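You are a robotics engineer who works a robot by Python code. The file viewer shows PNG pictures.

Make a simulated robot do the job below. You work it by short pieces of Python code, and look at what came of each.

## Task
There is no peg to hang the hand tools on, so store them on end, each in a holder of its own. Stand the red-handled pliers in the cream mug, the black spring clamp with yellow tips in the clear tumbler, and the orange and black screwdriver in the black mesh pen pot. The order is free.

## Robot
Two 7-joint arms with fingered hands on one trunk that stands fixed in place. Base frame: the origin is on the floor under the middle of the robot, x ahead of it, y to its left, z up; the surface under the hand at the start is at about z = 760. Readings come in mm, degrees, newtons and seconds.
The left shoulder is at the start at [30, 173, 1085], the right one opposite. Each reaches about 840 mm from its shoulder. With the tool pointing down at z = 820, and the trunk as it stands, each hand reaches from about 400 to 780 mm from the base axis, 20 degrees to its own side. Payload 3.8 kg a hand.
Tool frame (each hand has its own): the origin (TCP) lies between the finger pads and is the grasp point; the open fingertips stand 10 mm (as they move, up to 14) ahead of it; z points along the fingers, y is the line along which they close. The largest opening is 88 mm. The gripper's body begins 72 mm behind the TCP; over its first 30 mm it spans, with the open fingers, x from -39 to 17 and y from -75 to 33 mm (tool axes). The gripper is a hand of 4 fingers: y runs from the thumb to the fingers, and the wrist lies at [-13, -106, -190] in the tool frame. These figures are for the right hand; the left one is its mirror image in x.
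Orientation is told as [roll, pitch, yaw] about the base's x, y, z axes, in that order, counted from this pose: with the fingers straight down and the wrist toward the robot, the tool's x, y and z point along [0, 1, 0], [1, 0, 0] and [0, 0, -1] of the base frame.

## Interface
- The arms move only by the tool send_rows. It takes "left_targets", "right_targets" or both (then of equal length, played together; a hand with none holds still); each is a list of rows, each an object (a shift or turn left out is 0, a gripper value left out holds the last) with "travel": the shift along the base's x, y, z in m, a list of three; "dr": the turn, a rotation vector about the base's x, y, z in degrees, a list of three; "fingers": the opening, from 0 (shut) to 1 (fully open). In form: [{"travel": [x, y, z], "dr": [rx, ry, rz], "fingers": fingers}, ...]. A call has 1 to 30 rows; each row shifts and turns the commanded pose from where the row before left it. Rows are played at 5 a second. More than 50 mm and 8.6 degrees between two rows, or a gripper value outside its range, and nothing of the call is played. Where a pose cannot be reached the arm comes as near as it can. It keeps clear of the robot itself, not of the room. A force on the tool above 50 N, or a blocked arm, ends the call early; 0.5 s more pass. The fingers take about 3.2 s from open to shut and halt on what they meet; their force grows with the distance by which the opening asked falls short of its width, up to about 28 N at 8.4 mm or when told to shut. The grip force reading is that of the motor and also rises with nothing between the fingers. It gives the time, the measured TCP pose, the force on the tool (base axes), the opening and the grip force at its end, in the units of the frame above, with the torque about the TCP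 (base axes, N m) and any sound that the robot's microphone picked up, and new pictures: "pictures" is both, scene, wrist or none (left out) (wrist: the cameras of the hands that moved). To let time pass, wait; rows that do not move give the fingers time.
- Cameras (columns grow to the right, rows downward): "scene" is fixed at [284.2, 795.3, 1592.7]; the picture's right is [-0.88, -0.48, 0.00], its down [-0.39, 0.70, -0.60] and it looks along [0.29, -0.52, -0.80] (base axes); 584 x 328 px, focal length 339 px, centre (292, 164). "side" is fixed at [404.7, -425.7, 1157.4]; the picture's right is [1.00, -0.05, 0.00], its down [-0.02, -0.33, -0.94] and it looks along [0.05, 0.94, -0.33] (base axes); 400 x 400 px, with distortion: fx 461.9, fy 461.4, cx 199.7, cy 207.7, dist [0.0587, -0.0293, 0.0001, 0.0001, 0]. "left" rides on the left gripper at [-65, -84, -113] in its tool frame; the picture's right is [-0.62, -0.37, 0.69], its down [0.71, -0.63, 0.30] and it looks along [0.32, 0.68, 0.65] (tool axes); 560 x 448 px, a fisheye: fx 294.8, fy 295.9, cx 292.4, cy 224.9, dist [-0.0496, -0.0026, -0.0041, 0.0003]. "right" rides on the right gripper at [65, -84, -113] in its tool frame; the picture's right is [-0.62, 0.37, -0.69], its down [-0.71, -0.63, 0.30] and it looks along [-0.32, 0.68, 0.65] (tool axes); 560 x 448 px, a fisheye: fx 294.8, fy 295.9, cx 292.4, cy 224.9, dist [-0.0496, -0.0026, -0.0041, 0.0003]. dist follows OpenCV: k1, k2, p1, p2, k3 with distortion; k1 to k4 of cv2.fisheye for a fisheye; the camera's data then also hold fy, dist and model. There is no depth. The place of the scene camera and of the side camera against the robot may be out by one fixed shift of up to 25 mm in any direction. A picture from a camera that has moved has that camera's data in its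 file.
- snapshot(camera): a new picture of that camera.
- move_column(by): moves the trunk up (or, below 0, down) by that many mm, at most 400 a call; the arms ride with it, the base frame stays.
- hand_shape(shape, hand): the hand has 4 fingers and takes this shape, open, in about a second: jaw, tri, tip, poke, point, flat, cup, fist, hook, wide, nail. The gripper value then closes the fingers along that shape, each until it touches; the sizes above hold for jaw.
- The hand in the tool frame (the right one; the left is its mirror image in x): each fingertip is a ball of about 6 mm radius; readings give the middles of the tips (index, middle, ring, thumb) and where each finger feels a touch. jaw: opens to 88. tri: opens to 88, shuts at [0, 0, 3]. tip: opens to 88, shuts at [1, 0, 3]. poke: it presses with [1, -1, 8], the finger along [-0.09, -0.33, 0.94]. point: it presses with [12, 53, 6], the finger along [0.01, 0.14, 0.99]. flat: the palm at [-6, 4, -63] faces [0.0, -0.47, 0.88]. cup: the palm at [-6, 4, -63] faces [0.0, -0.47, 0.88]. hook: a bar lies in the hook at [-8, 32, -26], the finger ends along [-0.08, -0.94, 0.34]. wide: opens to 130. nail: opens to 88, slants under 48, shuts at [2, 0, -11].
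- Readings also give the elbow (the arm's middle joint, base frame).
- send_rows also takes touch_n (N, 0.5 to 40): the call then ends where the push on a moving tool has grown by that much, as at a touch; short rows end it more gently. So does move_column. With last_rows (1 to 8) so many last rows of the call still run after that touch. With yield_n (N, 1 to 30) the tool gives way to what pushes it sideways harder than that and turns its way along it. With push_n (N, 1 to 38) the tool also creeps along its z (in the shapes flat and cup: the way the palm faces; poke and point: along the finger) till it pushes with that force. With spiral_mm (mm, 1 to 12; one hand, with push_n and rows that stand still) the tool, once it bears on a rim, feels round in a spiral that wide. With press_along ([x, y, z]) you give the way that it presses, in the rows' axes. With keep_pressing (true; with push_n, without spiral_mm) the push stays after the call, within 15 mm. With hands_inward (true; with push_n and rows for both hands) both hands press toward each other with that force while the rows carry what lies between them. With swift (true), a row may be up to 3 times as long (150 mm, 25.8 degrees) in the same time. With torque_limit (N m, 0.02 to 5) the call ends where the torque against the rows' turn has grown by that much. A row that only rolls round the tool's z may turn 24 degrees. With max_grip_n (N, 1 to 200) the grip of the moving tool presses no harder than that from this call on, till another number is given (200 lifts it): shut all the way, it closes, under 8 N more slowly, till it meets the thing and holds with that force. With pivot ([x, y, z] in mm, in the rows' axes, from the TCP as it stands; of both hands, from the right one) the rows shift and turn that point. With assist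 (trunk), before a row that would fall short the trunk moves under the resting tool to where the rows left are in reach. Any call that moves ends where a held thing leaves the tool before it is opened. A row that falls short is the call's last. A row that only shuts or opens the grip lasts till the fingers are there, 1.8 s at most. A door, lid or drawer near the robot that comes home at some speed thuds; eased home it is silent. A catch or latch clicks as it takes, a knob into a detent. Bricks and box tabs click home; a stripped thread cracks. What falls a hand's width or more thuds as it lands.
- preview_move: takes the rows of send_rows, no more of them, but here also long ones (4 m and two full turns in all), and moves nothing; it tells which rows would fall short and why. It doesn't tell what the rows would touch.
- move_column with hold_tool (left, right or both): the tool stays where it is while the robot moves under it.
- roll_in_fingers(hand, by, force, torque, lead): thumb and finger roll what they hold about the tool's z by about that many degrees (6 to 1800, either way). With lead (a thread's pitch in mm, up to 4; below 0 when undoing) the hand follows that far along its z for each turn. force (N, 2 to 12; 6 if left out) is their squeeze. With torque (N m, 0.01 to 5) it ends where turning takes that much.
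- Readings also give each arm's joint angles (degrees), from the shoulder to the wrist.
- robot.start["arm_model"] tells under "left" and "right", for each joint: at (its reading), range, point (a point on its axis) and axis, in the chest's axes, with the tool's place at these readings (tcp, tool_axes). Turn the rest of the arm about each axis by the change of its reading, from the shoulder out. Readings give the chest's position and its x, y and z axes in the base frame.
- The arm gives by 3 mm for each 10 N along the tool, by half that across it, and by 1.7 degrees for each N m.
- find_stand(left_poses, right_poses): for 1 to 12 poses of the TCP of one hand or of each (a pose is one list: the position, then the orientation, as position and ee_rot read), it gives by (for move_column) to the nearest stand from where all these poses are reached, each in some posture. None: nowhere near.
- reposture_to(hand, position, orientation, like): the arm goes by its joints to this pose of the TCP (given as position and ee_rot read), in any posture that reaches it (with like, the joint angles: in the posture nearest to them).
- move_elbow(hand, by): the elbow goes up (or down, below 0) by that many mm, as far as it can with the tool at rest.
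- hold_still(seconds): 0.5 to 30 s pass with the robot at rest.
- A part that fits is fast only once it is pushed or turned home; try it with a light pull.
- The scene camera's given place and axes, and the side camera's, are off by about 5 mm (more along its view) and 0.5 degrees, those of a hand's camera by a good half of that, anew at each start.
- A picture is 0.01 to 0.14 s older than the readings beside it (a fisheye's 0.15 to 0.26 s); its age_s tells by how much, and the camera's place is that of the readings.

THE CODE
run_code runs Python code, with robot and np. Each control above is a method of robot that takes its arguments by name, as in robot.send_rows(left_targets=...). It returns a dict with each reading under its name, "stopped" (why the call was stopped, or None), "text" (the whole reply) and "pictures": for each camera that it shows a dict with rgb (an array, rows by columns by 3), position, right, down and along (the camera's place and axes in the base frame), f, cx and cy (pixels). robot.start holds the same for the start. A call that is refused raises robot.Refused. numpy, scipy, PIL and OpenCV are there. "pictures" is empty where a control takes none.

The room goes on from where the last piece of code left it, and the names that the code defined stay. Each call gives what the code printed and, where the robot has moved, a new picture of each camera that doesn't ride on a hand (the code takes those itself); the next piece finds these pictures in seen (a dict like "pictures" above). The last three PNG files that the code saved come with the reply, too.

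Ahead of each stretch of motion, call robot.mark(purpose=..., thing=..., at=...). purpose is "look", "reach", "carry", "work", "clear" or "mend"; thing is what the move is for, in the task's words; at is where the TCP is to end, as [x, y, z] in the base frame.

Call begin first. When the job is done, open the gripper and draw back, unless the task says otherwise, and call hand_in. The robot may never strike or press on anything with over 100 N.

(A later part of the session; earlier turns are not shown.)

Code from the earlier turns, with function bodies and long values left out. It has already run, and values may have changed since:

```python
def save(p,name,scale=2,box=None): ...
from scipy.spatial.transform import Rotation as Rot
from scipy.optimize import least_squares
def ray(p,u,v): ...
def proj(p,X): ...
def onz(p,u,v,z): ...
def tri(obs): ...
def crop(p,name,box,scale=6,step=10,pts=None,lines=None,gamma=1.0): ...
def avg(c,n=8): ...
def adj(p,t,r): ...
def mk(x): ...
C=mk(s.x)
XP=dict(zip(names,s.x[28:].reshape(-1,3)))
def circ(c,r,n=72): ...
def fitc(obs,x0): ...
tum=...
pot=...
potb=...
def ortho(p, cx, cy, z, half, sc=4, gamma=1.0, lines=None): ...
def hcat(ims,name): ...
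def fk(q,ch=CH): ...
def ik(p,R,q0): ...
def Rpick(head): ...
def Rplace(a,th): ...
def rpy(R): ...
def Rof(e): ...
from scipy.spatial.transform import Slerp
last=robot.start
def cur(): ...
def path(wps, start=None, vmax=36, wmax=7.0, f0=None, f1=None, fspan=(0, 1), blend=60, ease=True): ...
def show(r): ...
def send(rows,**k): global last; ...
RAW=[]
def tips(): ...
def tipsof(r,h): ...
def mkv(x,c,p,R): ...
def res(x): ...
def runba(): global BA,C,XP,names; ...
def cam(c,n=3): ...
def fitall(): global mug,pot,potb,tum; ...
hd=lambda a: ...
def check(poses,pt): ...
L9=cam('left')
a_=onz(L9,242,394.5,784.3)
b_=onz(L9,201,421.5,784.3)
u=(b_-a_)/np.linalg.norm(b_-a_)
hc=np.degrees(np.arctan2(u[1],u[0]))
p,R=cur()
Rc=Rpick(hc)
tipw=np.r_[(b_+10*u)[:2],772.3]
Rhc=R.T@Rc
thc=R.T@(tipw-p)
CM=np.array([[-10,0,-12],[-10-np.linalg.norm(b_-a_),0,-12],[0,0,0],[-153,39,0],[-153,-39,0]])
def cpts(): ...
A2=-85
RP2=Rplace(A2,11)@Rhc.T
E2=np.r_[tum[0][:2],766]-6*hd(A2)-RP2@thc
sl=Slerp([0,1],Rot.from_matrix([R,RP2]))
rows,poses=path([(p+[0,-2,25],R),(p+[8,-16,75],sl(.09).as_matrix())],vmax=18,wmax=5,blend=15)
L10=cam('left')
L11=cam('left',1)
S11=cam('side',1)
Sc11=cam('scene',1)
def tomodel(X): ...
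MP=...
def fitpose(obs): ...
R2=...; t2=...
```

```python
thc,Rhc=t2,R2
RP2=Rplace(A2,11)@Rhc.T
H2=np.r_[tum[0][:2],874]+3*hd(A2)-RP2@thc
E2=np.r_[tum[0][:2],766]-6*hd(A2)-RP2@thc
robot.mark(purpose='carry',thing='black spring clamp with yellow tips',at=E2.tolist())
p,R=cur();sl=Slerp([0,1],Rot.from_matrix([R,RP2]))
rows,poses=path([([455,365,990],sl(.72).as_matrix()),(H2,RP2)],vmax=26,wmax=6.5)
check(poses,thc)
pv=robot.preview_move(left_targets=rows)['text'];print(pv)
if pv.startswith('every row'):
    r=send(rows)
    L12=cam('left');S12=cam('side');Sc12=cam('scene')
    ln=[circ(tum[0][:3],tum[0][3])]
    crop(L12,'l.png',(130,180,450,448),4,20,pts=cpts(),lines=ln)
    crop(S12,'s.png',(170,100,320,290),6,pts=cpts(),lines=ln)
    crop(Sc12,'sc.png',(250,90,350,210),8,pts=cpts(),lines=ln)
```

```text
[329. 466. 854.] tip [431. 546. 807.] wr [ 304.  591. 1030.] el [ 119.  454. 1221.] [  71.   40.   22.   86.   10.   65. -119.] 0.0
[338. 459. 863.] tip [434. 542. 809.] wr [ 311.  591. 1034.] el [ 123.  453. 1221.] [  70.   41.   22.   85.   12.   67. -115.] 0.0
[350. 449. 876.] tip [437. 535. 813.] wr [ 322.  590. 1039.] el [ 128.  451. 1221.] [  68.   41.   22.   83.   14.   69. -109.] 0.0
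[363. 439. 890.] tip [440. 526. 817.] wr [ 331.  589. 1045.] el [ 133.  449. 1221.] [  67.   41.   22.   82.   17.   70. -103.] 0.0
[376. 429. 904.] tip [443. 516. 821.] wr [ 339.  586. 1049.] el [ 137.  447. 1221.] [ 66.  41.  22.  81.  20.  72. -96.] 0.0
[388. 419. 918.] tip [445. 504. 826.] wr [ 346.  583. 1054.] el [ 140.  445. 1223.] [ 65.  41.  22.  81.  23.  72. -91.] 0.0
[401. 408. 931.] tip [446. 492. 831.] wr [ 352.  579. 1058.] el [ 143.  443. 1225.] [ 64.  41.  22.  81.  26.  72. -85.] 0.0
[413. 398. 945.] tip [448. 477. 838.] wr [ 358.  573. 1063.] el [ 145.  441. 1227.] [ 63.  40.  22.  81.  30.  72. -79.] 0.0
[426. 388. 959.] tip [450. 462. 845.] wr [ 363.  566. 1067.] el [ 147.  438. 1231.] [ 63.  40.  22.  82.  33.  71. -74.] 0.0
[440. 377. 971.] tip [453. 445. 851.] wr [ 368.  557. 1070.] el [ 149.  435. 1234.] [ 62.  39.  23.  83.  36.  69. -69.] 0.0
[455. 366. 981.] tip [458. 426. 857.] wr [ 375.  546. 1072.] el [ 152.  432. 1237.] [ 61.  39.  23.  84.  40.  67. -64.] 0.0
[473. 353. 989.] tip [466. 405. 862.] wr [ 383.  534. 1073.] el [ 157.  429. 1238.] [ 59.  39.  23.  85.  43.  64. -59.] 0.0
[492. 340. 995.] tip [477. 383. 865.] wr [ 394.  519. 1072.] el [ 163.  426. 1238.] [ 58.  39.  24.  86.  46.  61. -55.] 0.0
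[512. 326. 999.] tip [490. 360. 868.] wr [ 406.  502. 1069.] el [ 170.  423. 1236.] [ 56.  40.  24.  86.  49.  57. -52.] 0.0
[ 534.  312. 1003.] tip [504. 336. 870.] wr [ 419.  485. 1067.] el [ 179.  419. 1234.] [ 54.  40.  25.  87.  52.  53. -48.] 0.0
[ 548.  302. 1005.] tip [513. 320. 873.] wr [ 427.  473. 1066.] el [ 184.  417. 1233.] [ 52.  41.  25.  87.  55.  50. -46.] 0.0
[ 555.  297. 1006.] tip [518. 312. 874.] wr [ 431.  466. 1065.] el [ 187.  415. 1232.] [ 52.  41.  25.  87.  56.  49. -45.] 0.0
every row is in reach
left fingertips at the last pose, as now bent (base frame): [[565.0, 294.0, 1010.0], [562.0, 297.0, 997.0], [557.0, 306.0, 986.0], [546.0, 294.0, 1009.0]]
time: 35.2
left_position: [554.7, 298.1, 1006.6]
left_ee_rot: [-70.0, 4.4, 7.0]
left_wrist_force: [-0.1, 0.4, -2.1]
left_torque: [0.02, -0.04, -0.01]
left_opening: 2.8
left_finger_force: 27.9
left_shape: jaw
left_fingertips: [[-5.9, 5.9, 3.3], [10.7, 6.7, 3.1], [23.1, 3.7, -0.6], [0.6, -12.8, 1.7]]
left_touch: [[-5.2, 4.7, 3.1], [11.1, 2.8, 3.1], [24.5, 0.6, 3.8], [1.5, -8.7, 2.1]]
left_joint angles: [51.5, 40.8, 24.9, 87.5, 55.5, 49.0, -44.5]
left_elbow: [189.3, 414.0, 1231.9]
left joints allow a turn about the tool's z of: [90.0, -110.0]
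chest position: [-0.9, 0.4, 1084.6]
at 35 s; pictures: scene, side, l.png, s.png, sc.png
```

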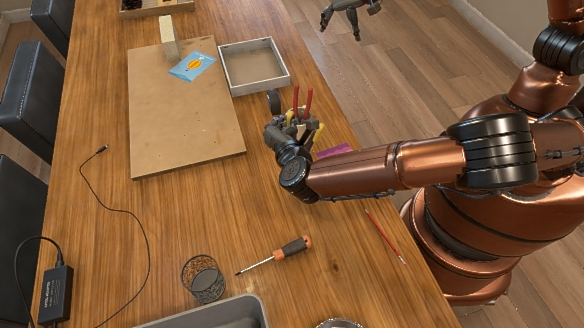

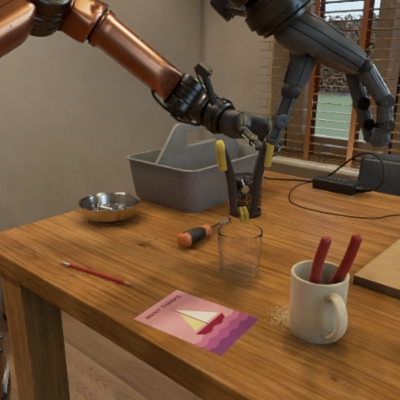

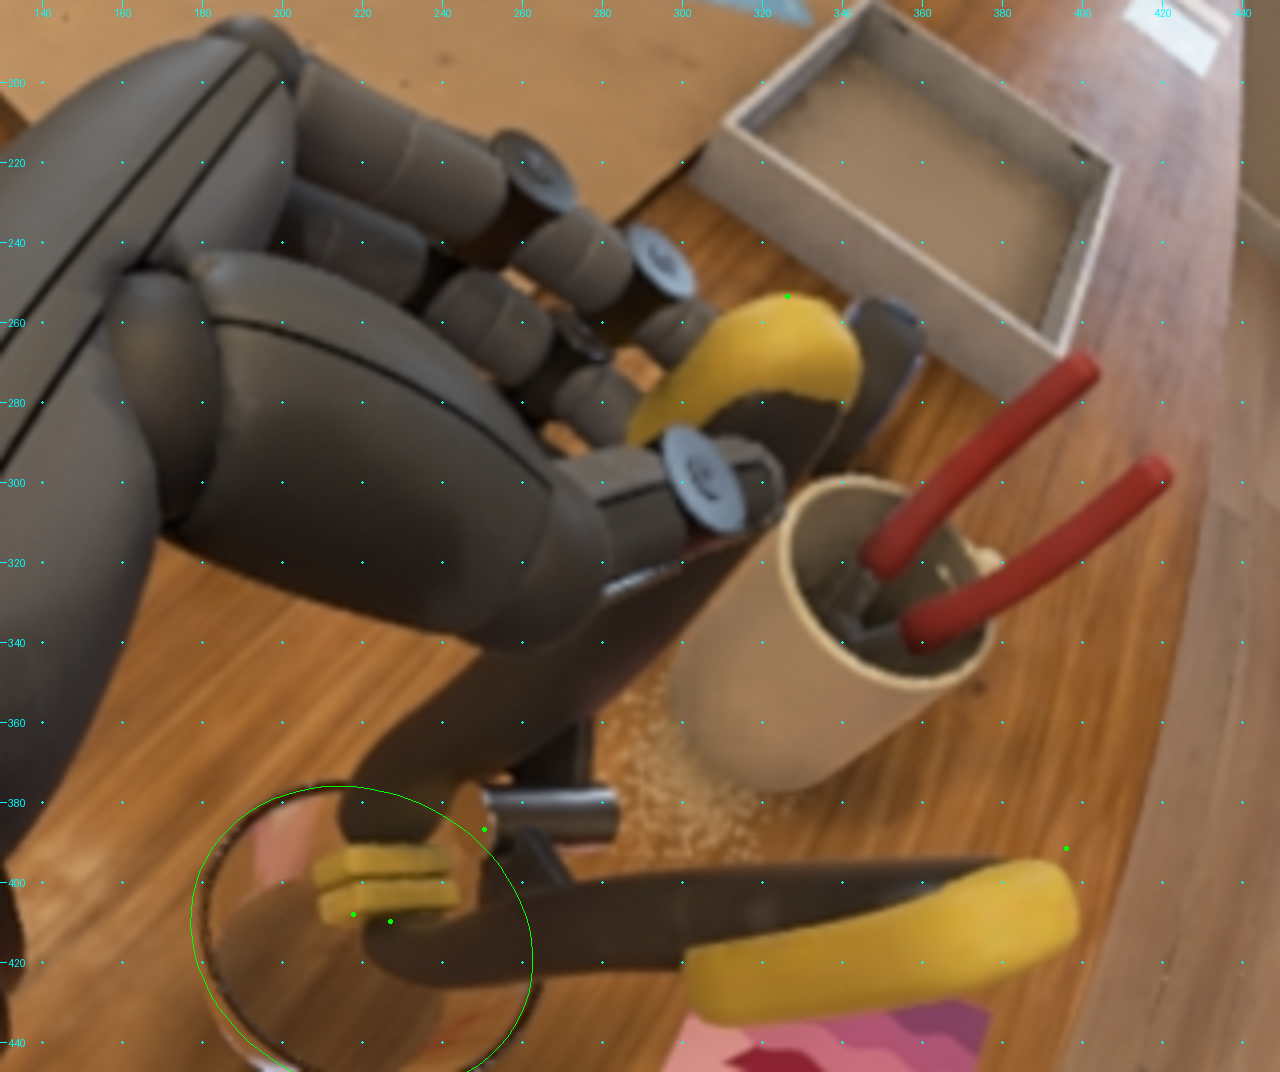

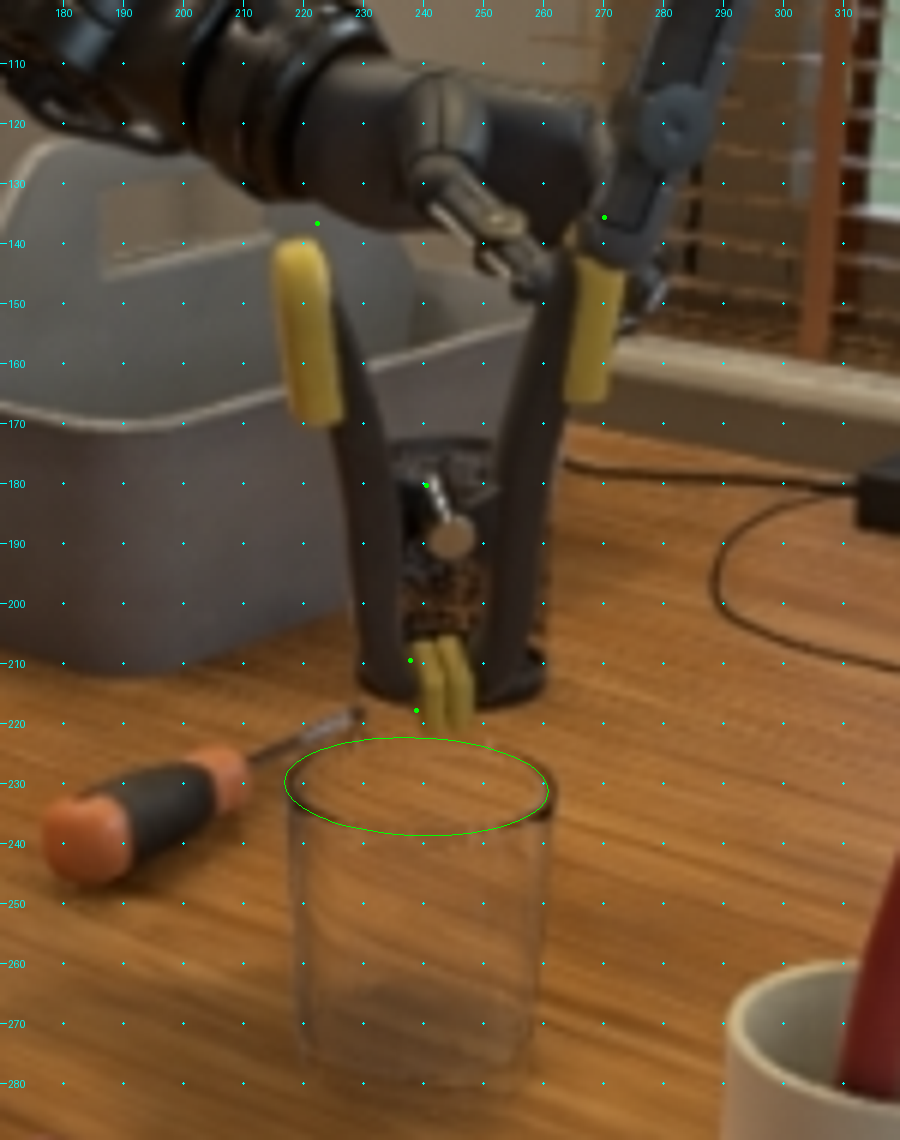

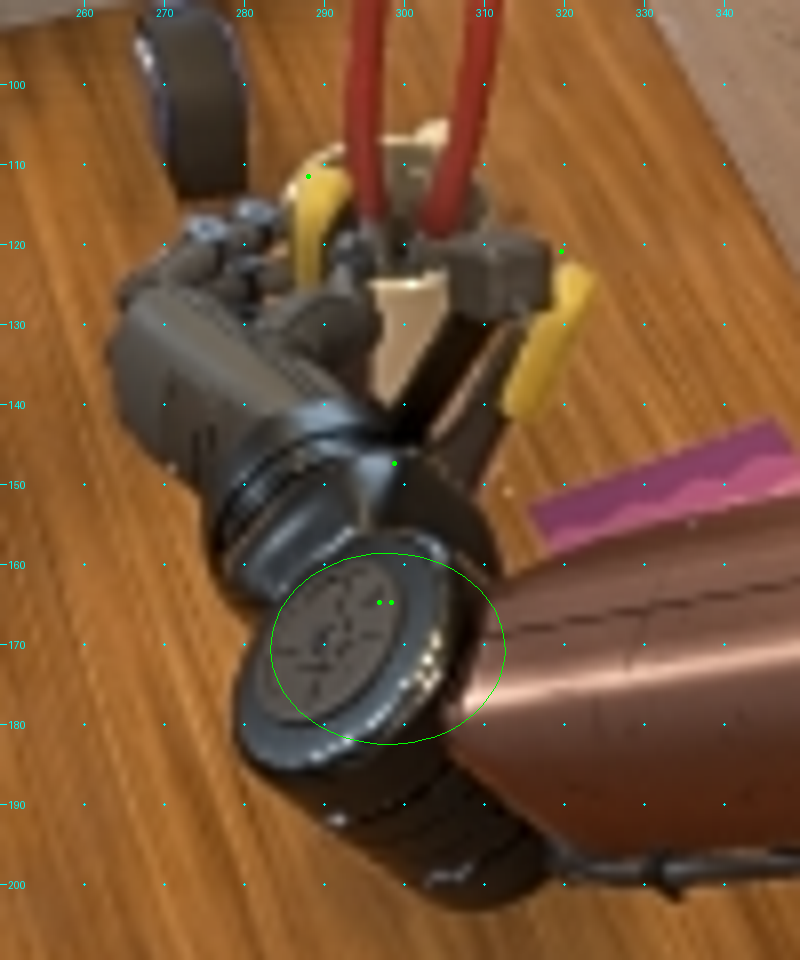

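```python
t2,R2=fitpose([(L12,'jaw',(214.5,400.5),1),(L12,'piv',(247.5,384.5),1),(L12,'slv',(304,426),1.5),(L12,'arc',(327,277),3),(L12,'fend',(385,409),2),(L12,'nend',(327,270),2),(S12,[-67.9,0,12],(244.6,188.8),.7),(S12,[-10,0,12],(244.3,216.3),.7),(S12,'fend',(219.7,141.5),1),(Sc12,'fend',(321.3,124.7),1),(Sc12,'nend',(290.3,112.7),1)])
print(t2.round(1),np.degrees(Rot.from_matrix(R2).as_rotvec()).round(1))
print('tips in clamp frame',np.array([R2.T@(np.array(t)-t2) for t in last['left_fingertips']]).round(1))
thc,Rhc=t2,R2
p,R=cur();print(p+R@thc,(R@Rhc).round(3))
Q=np.array([onz(L12,u,v,851.2) for u,v in [(180.5,410),(190,385),(212,375.7),(264,426),(255,443),(195,441)]])
s=least_squares(lambda x:np.linalg.norm(Q[:,:2]-x[:2],axis=1)-x[2],[518,315,39]);print(s.x,s.fun)
```

```text
[-0.8  0.7  0.9 -1.   0.   0.5  0.1 -1.  -0.2  0.3  0.  -0.6  0.4 -0.9
 -0.5  1.2 -0.7  0.7 -0.1  0.1  0.2  1. ]
[134.2 -18.   25.4] [ 2.2 -7.   8.2]
tips in clamp frame [[-137.    43.2   -6.3]
 [-120.6   41.6   -8.5]
 [-109.3   36.7  -13.5]
 [-133.4   23.7   -7.8]]
[523.93338258 316.52895352 873.61770798] [[ 0.038  0.998  0.055]
 [ 0.225  0.045 -0.973]
 [-0.974  0.049 -0.223]]
[518.08938837 312.88956644  39.0311464 ] [-0.81467874  0.28124498  0.22909011 -0.42980257  0.26025931  0.47388691]
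at 35 s; pictures: none, as the robot has not moved
```

```python
TC=np.array([518.5,314.3]);A2=-87
RP2=Rplace(A2,14)@Rhc.T
E2=np.r_[TC,770]-12*hd(A2)-RP2@thc
robot.mark(purpose='carry',thing='black spring clamp with yellow tips',at=E2.tolist())
rows,poses=path([(np.r_[TC,835]-6*hd(A2)-RP2@thc,RP2),(E2+[0,0,14],RP2)],vmax=20,blend=15)
r=send(rows)
if not r['stopped']:
    r=send([dict(travel=[0,0,-.002])]*11,touch_n=1.8)
L13=cam('left');S13=cam('side')
print(np.round(cpts(),1))
crop(L13,'l.png',(130,180,450,448),4,20,pts=cpts(),lines=ln)
crop(S13,'s.png',(170,150,320,290),7,pts=cpts(),lines=ln)
```

```text
time: 36.9
left_position: [556.9, 305.6, 915.2]
left_ee_rot: [-69.1, 7.0, 7.4]
left_wrist_force: [0.2, 0.2, -0.2]
left_torque: [0.01, -0.05, 0.02]
left_opening: 3.2
left_finger_force: 27.6
left_shape: jaw
left_fingertips: [[-5.9, 5.9, 3.3], [9.2, 6.9, 2.5], [23.1, 3.7, -0.6], [0.6, -12.8, 1.7]]
left_touch: [[-5.8, 3.2, 3.2], [9.6, 3.2, 3.1], [25.2, 2.1, 4.0], [1.3, -9.0, 2.5]]
left_joint angles: [52.0, 51.9, 22.5, 82.4, 53.6, 47.2, -49.2]
left_elbow: [208.8, 427.7, 1173.1]
left joints allow a turn about the tool's z of: [70.0, -110.0]
chest position: [-0.8, 0.5, 1084.6]
time: 38.5
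left_position: [556.2, 305.2, 909.1]
left_ee_rot: [-69.0, 7.0, 7.5]
left_wrist_force: [0.7, 0.1, -0.7]
left_torque: [0.0, -0.04, 0.02]
left_opening: 3.2
left_finger_force: 27.6
left_shape: jaw
left_fingertips: [[-5.9, 5.9, 3.3], [9.2, 6.9, 2.5], [23.1, 3.7, -0.6], [0.6, -12.8, 1.7]]
left_touch: [[-6.2, 4.5, 3.1], [8.5, 2.8, 3.0], [24.6, 2.0, 3.9], [1.0, -8.6, 2.6]]
left_joint angles: [52.0, 52.7, 22.5, 82.0, 53.6, 47.0, -49.5]
left_elbow: [211.4, 429.2, 1173.6]
left joints allow a turn about the tool's z of: [70.0, -110.0]
chest position: [-0.9, 0.4, 1084.6]
stopped in row 5 (left hand): the force on the tool changed by as much as was asked; the commanded pose now lies on the row's line, as far along as the tool got
[[518.5 334.2 790.5]
 [519.1 320.5 846.8]
 [519.1 324.9 777.9]
 [559.5 290.8 926.7]
 [481.6 286.8 926.5]]
at 38 s; pictures: scene, side, l.png, s.png
```

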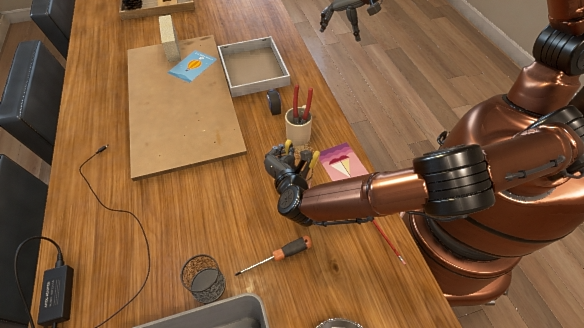

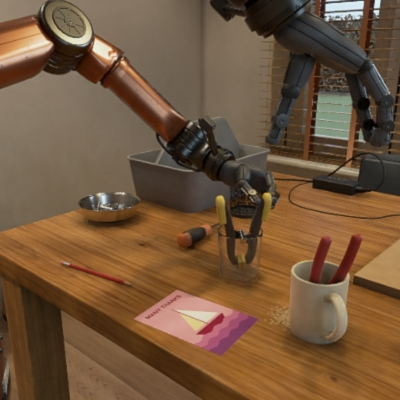

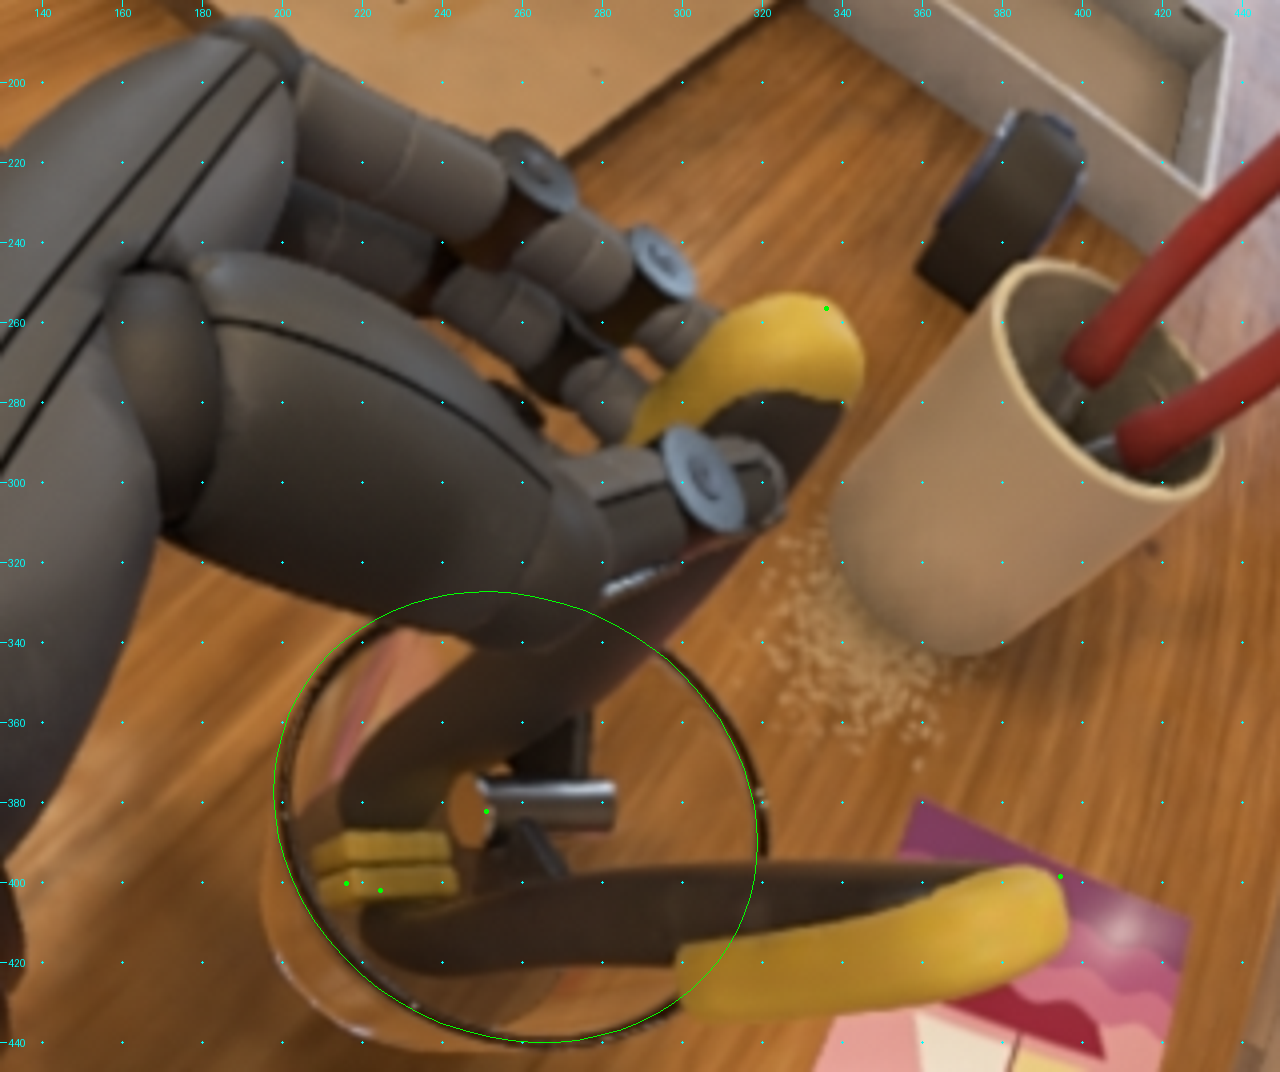

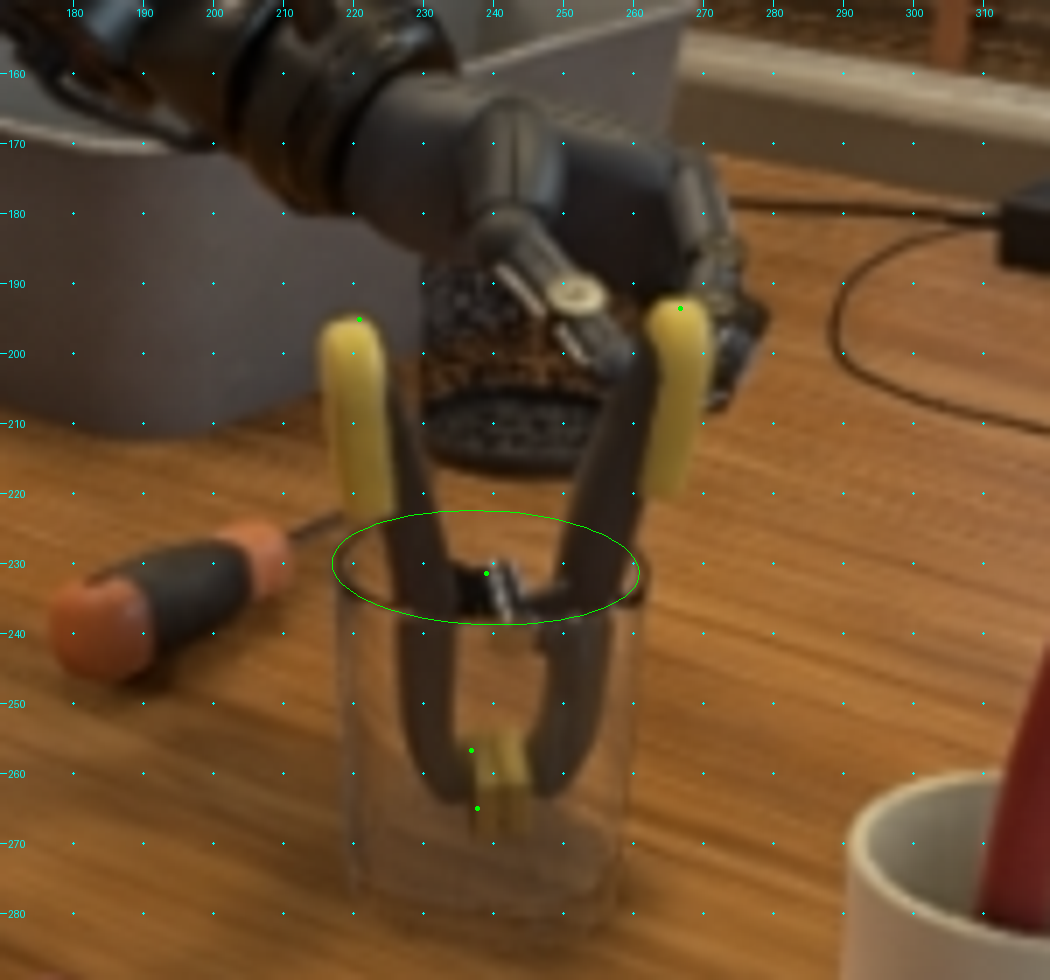

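```python
r=send([dict(travel=[-.0002,0,-.002])]*7+[{},{}],touch_n=2.6,last_rows=2)
L14=cam('left');S14=cam('side')
print(np.round(cpts(),1))
crop(L14,'l.png',(130,180,450,448),4,20,pts=cpts(),lines=ln)
crop(S14,'s.png',(170,150,320,290),7,pts=cpts(),lines=ln)
```

```text
time: 40.0
left_position: [556.4, 305.3, 909.1]
left_ee_rot: [-69.0, 7.0, 7.5]
left_wrist_force: [0.1, 0.3, -1.1]
left_mean force: [0.29, 0.02, -0.63]
left_torque: [0.02, -0.01, 0.01]
left_opening: 3.2
left_finger_force: 28.2
left_shape: jaw
left_fingertips: [[-3.9, 7.2, 3.2], [9.9, 6.3, 3.2], [23.1, 3.7, -0.6], [-0.1, -11.9, 2.8]]
left_touch: [[-4.8, 3.4, 3.3], [9.4, 3.5, 2.8], [24.5, 0.3, 4.0], [0.9, -8.6, 3.5]]
left_joint angles: [52.1, 52.8, 22.5, 82.1, 53.6, 47.0, -49.8]
left_elbow: [211.8, 426.7, 1171.5]
left joints allow a turn about the tool's z of: [70.0, -110.0]
a touch in row 3; it went on from row 8
chest position: [-0.8, 0.4, 1084.6]
[[518.7 334.3 790.5]
 [519.3 320.6 846.8]
 [519.3 325.  777.9]
 [559.7 290.9 926.7]
 [481.8 286.9 926.5]]
at 40 s; pictures: scene, side, l.png, s.png
```

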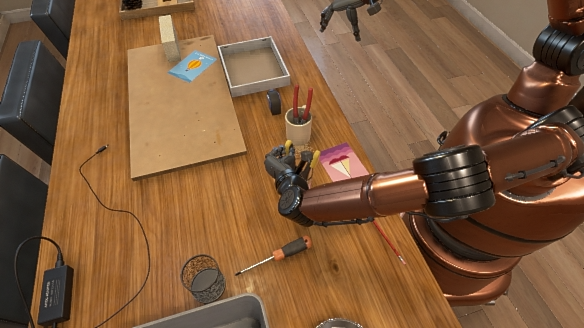

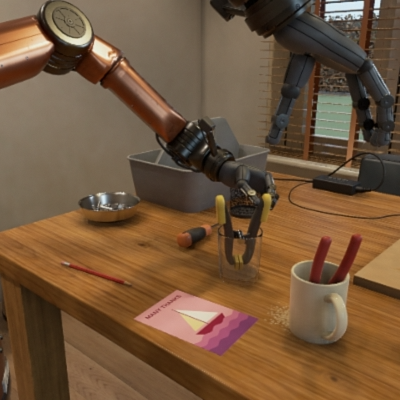

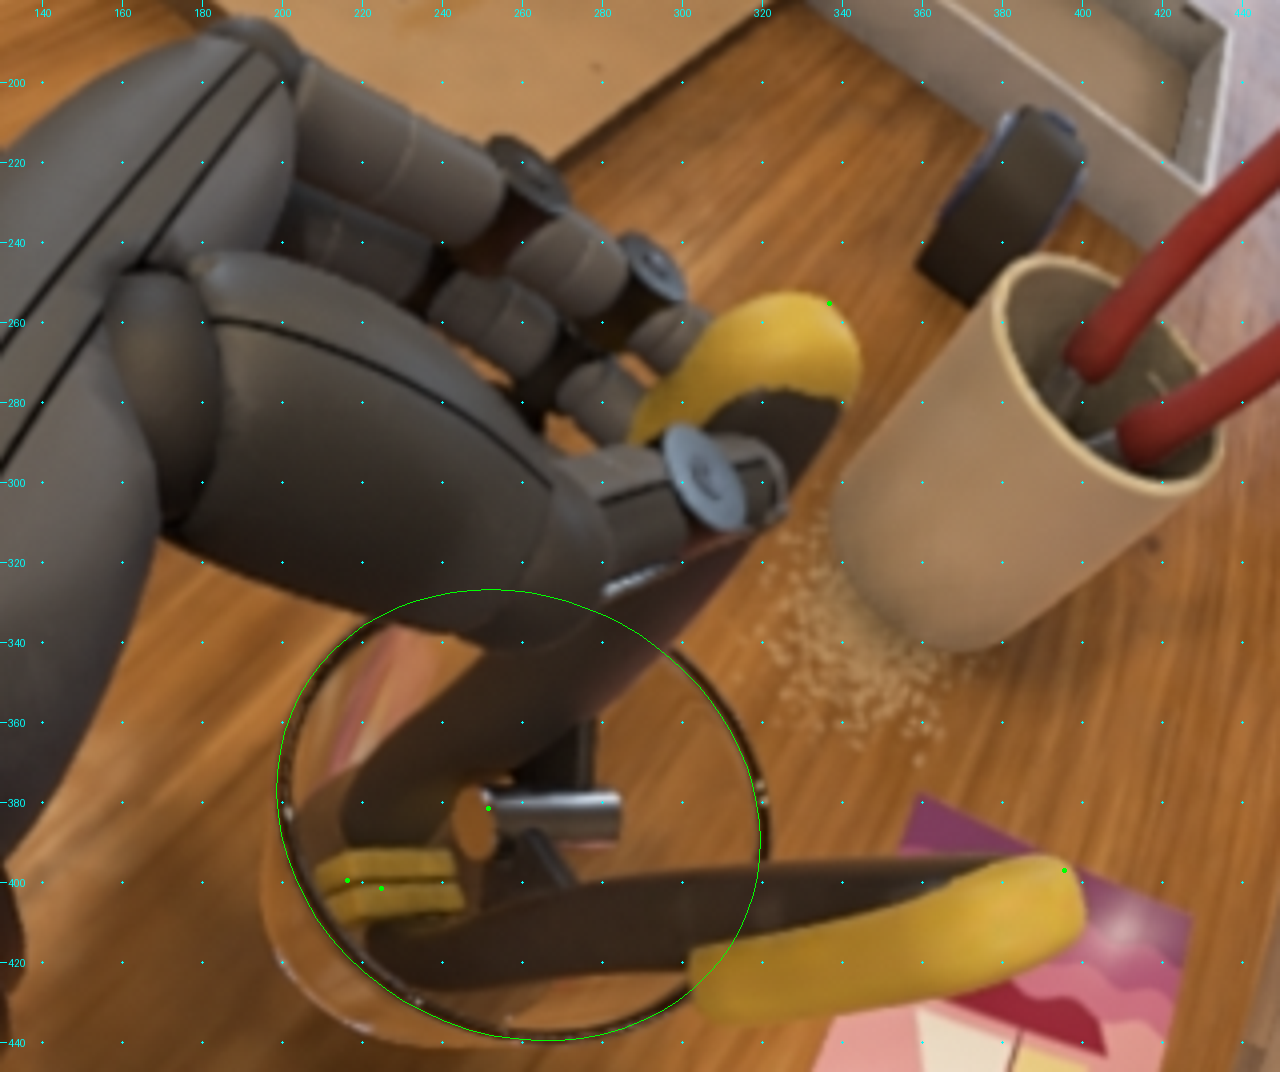

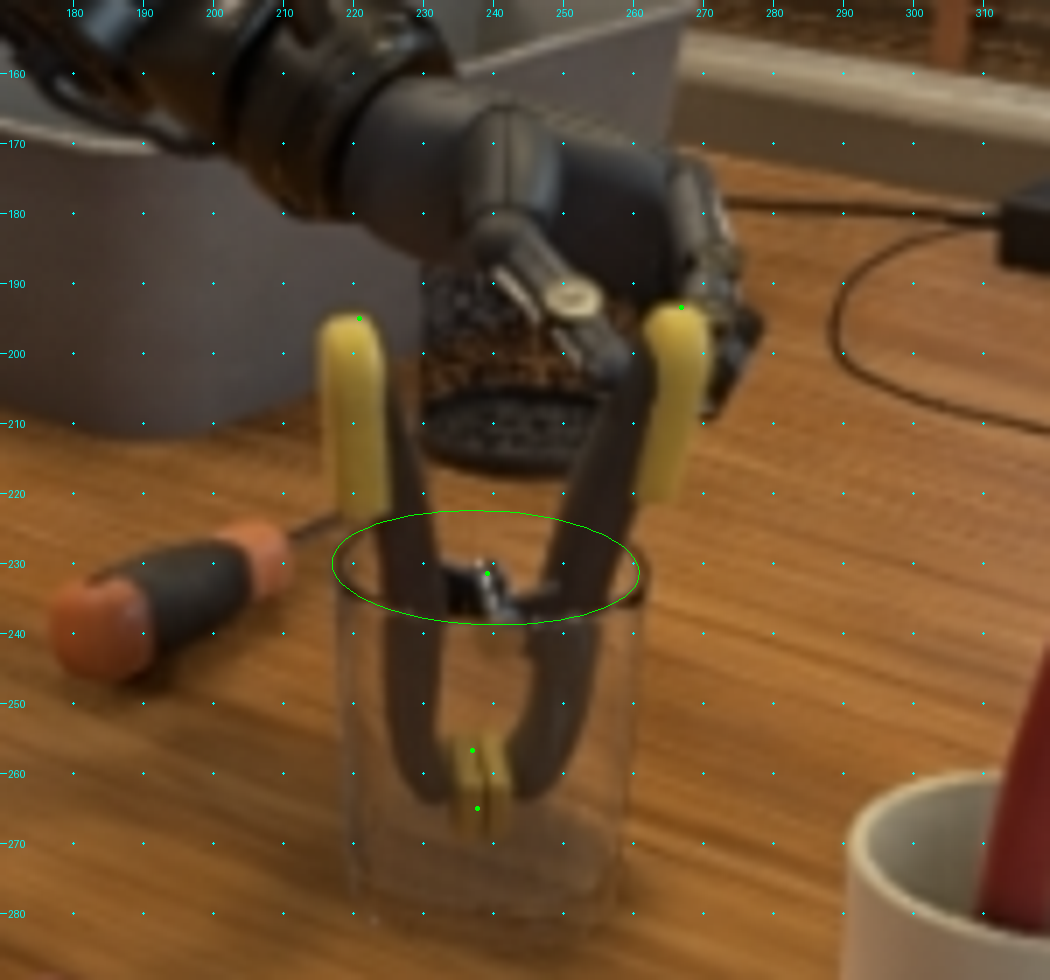

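```python
p,R=cur()
yc=(R@Rhc)[:,1]
r=send([dict(dr=(yc*1.5).tolist(),travel=[0,0,-.0002])]*3,pivot=(R@(thc+Rhc@[0,0,12])).tolist())
p,R=cur()
robot.mark(purpose='clear',thing='black spring clamp with yellow tips',at=(p-60*R[:,2]+[0,0,15]).tolist())
r=send([dict(fingers=0.45)])
L15=cam('left');S15=cam('side')
crop(L15,'l.png',(130,180,450,448),3,20,pts=cpts(),lines=ln)
crop(S15,'s.png',(170,150,320,290),6,pts=cpts(),lines=ln)
tipS=XP['sdtip'];u=hd(52.5)
G3=np.r_[(tipS-165*u)[:2],778];RG3=Rpick(52.5);ax=RG3[:,0];ay=RG3[:,1];print(G3)
hcat([ortho(c,470,525,777,105,3.5,lines=[[G3-40*ax,G3+165*ax],[G3-28*ay,G3+28*ay]]) for c in [C['scene'],C['left']]],'o1.png')
```

```text
time: 41.1
left_position: [556.9, 293.9, 905.4]
left_ee_rot: [-64.4, 6.6, 8.1]
left_wrist_force: [0.7, -0.5, 0.4]
left_torque: [0.01, -0.02, 0.0]
left_opening: 3.1
left_finger_force: 28.3
left_shape: jaw
left_fingertips: [[-3.9, 7.2, 3.2], [9.9, 6.3, 3.2], [23.1, 2.3, 0.1], [-0.1, -11.9, 2.8]]
left_touch: [[-4.8, 3.6, 2.8], [10.1, 2.0, 2.8], [24.6, 0.5, 3.5], [1.3, -8.8, 2.6]]
left_joint angles: [50.8, 50.6, 22.6, 85.5, 53.6, 41.9, -52.0]
left_elbow: [210.3, 422.6, 1184.7]
left joints allow a turn about the tool's z of: [80.0, -110.0]
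chest position: [-0.9, 0.4, 1084.6]
time: 42.4
left_position: [557.0, 294.0, 905.4]
left_ee_rot: [-64.2, 6.8, 8.1]
left_wrist_force: [0.1, 0.5, -0.1]
left_mean force: [-0.08, -0.15, 0.09]
left_torque: [-0.01, -0.01, -0.01]
left_opening: 39.9
left_finger_force: 0.1
left_shape: jaw
left_fingertips: [[-5.1, 26.5, 3.4], [9.4, 25.5, 3.0], [23.2, 25.3, 0.1], [-0.4, -26.1, 3.0]]
left_joint angles: [50.8, 50.6, 22.6, 85.5, 53.6, 41.9, -51.9]
left_elbow: [211.6, 424.2, 1186.9]
left joints allow a turn about the tool's z of: [80.0, -110.0]
chest position: [-0.9, 0.4, 1084.6]
[437.71191389 477.34620338 778.        ]
at 42 s; pictures: scene, side, l.png, s.png, o1.png
```

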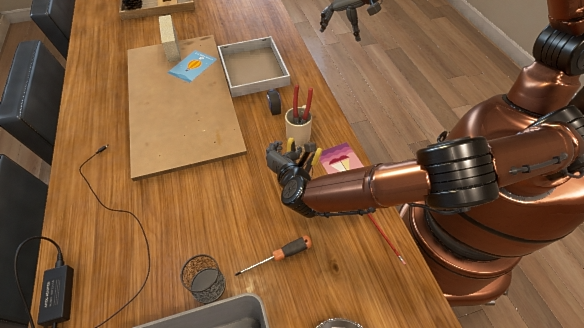

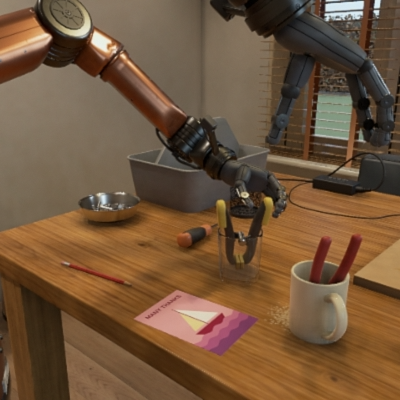

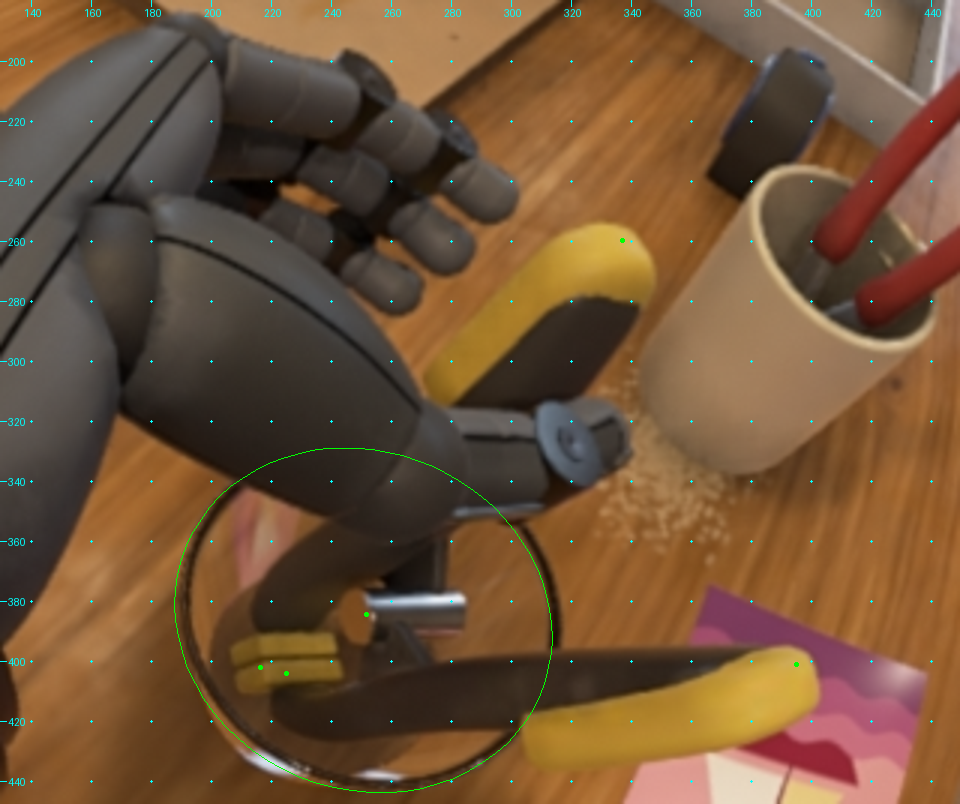

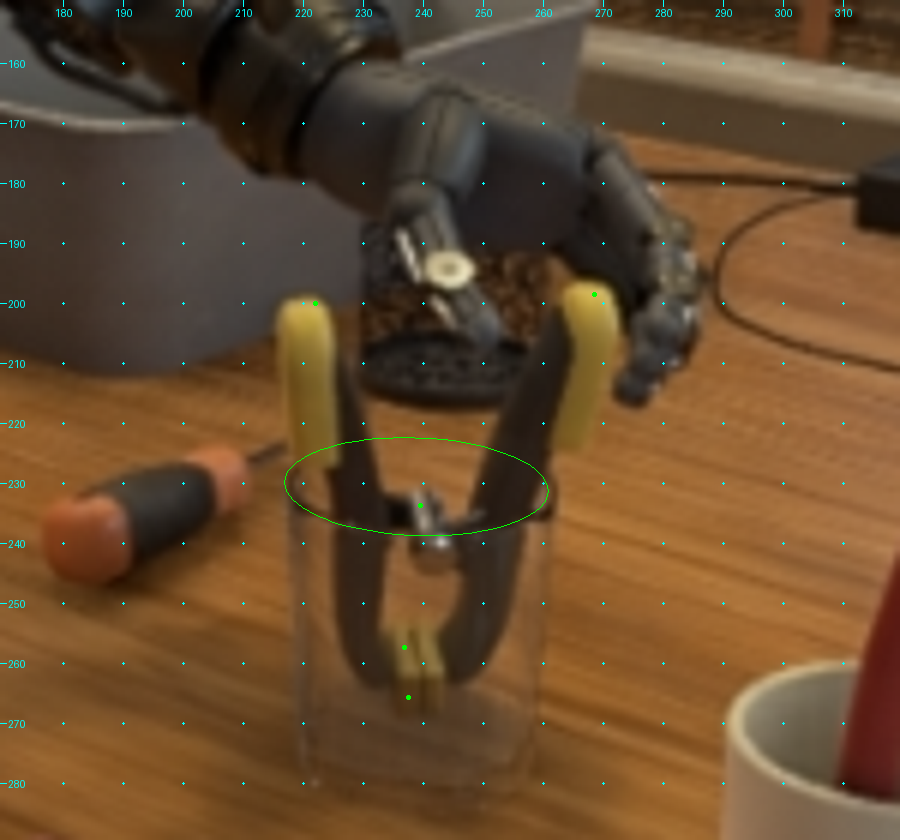

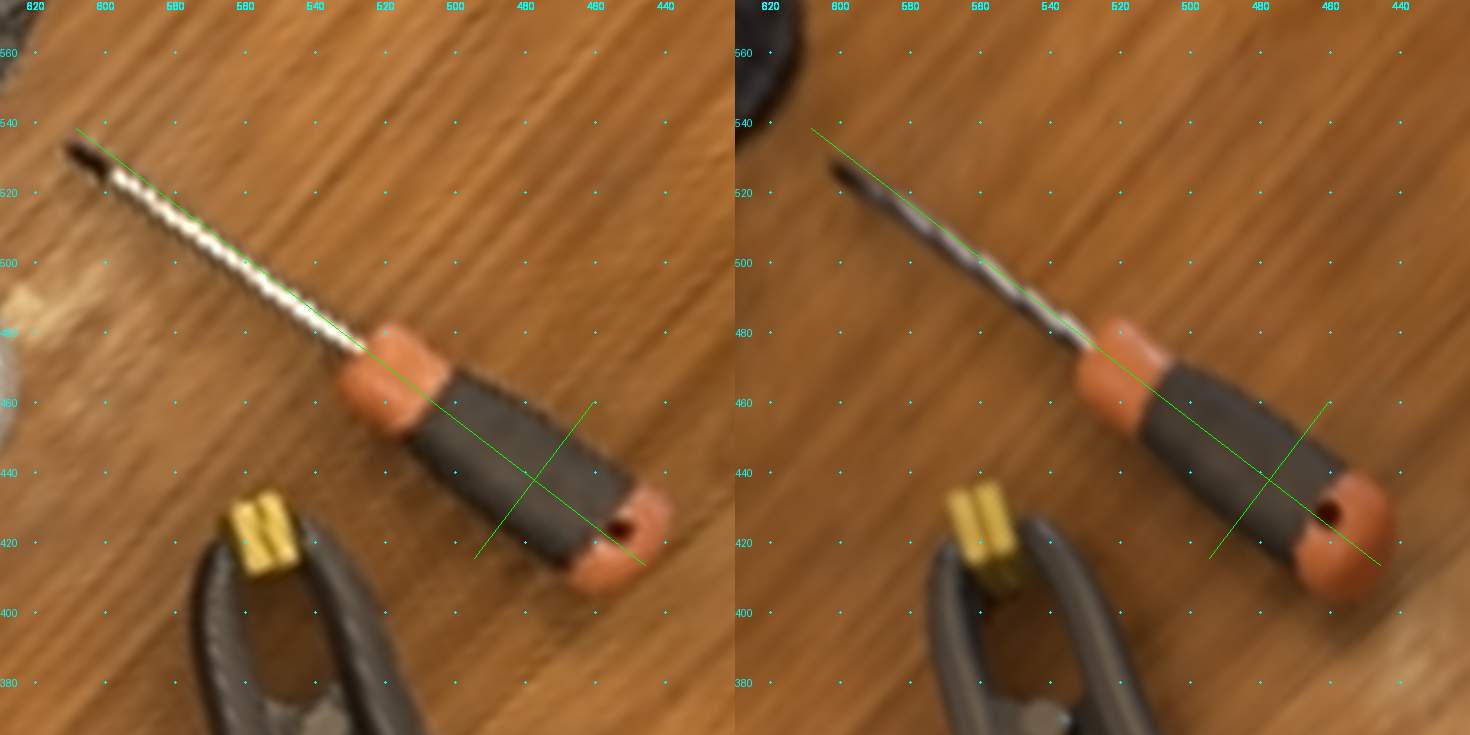

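```python
RG3=Rplace(52.5-180,86)
G3=np.r_[(tipS-163*u)[:2],776.5]
p,R=cur();sl=Slerp([0,1],Rot.from_matrix([R,RG3]))
wps=[(p-55*R[:,2]+[0,0,8],R),([460,445,895],sl(.8).as_matrix()),(G3+[0,0,52],RG3)]
rows,poses=path(wps,vmax=32,wmax=7.5,blend=35,f1=58/88,fspan=(.25,1))
print(len(rows));check(poses,np.array([-65,-84,-113]))
pv=robot.preview_move(left_targets=rows+[dict(travel=[0,0,-.052])])['text'];print(pv)
if pv.startswith('every row'):
    robot.mark(purpose='reach',thing='orange and black screwdriver',at=G3.tolist())
    r=send(rows)
    L16=cam('left');raw16=RAW[-1]
    crop(L16,'l.png',(0,0,560,448),2.2,20,pts=list(tips())+[XP['sdhole'],XP['sdtip'],XP['D'],XP['A'],XP['bc']],lines=[circ(tum[0][:3],tum[0][3]),circ(pot[0][:3],pot[0][3]),circ(potb[0][:3],potb[0][3])])
    ortho(L16,470,525,776.5,105,3.5,lines=[[G3-40*ax,G3+163*ax],[G3-29*ay,G3+29*ay]]).save('o1.png')
```

```text
15
[556. 303. 911.] tip [ 476.  365. 1028.] wr [436. 463. 994.] el [ 209.  423. 1187.] [ 51.  50.  22.  84.  53.  43. -50.] 0.0
[555. 320. 922.] tip [ 475.  382. 1039.] wr [ 434.  481. 1005.] el [ 206.  423. 1191.] [ 51.  49.  21.  82.  51.  46. -48.] 0.0
[550. 341. 931.] tip [ 470.  402. 1049.] wr [ 432.  502. 1018.] el [ 203.  424. 1195.] [ 51.  48.  19.  79.  49.  50. -46.] 0.0
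[541. 356. 932.] tip [ 461.  413. 1052.] wr [ 430.  517. 1027.] el [ 201.  424. 1197.] [ 51.  48.  18.  76.  45.  53. -48.] 0.0
[530. 368. 927.] tip [ 450.  419. 1049.] wr [ 427.  527. 1034.] el [ 199.  425. 1199.] [ 51.  47.  17.  75.  42.  55. -52.] 0.0
[519. 380. 922.] tip [ 438.  425. 1046.] wr [ 424.  536. 1040.] el [ 197.  425. 1202.] [ 52.  47.  16.  74.  38.  56. -56.] 0.0
[509. 392. 917.] tip [ 426.  431. 1042.] wr [ 420.  543. 1047.] el [ 194.  425. 1205.] [ 52.  46.  16.  74.  35.  57. -61.] 0.0
[498. 404. 912.] tip [ 413.  438. 1038.] wr [ 415.  548. 1053.] el [ 191.  426. 1210.] [ 52.  45.  16.  74.  32.  57. -66.] 0.0
[487. 416. 907.] tip [ 400.  444. 1033.] wr [ 409.  552. 1058.] el [ 186.  426. 1214.] [ 53.  44.  15.  74.  29.  56. -71.] 0.0
[476. 428. 902.] tip [ 387.  450. 1027.] wr [ 402.  554. 1063.] el [ 181.  426. 1220.] [ 54.  43.  15.  76.  26.  55. -76.] 0.0
[465. 440. 895.] tip [ 373.  457. 1018.] wr [ 394.  556. 1065.] el [ 176.  427. 1224.] [ 54.  42.  15.  77.  24.  54. -82.] 0.0
[456. 452. 879.] tip [ 361.  465. 1001.] wr [ 387.  558. 1056.] el [ 173.  430. 1222.] [ 56.  42.  16.  78.  22.  51. -88.] 0.0
[447. 466. 855.] tip [349. 475. 974.] wr [ 379.  561. 1038.] el [ 171.  436. 1213.] [ 57.  44.  16.  79.  20.  48. -94.] 0.0
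[442. 474. 837.] tip [341. 481. 955.] wr [ 373.  563. 1024.] el [ 169.  440. 1206.] [ 58.  45.  16.  79.  18.  46. -99.] 0.0
[439. 479. 828.] tip [338. 485. 946.] wr [ 371.  564. 1017.] el [ 169.  442. 1202.] [  59.   46.   16.   79.   18.   45. -101.] 0.0
every row is in reach
left fingertips at the last pose, as now bent (base frame): [[456.0, 460.0, 775.0], [464.0, 472.0, 774.0], [474.0, 482.0, 776.0], [418.0, 496.0, 775.0]]
time: 45.9
left_position: [438.2, 480.1, 829.8]
left_ee_rot: [-4.0, 0.0, -37.5]
left_wrist_force: [0.1, 0.4, -0.6]
left_torque: [-0.03, -0.01, -0.01]
left_opening: 56.0
left_finger_force: 0.1
left_shape: jaw
left_fingertips: [[-4.8, 35.3, 2.7], [9.7, 35.8, 3.3], [23.0, 35.6, -0.2], [0.4, -35.2, 2.0]]
left_joint angles: [59.2, 45.4, 16.7, 79.1, 17.4, 45.2, -100.7]
left_elbow: [168.7, 440.5, 1202.3]
left joints allow a turn about the tool's z of: [70.0, -230.0]
chest position: [-0.8, 0.4, 1084.6]
at 46 s; pictures: scene, side, l.png, o1.png
```

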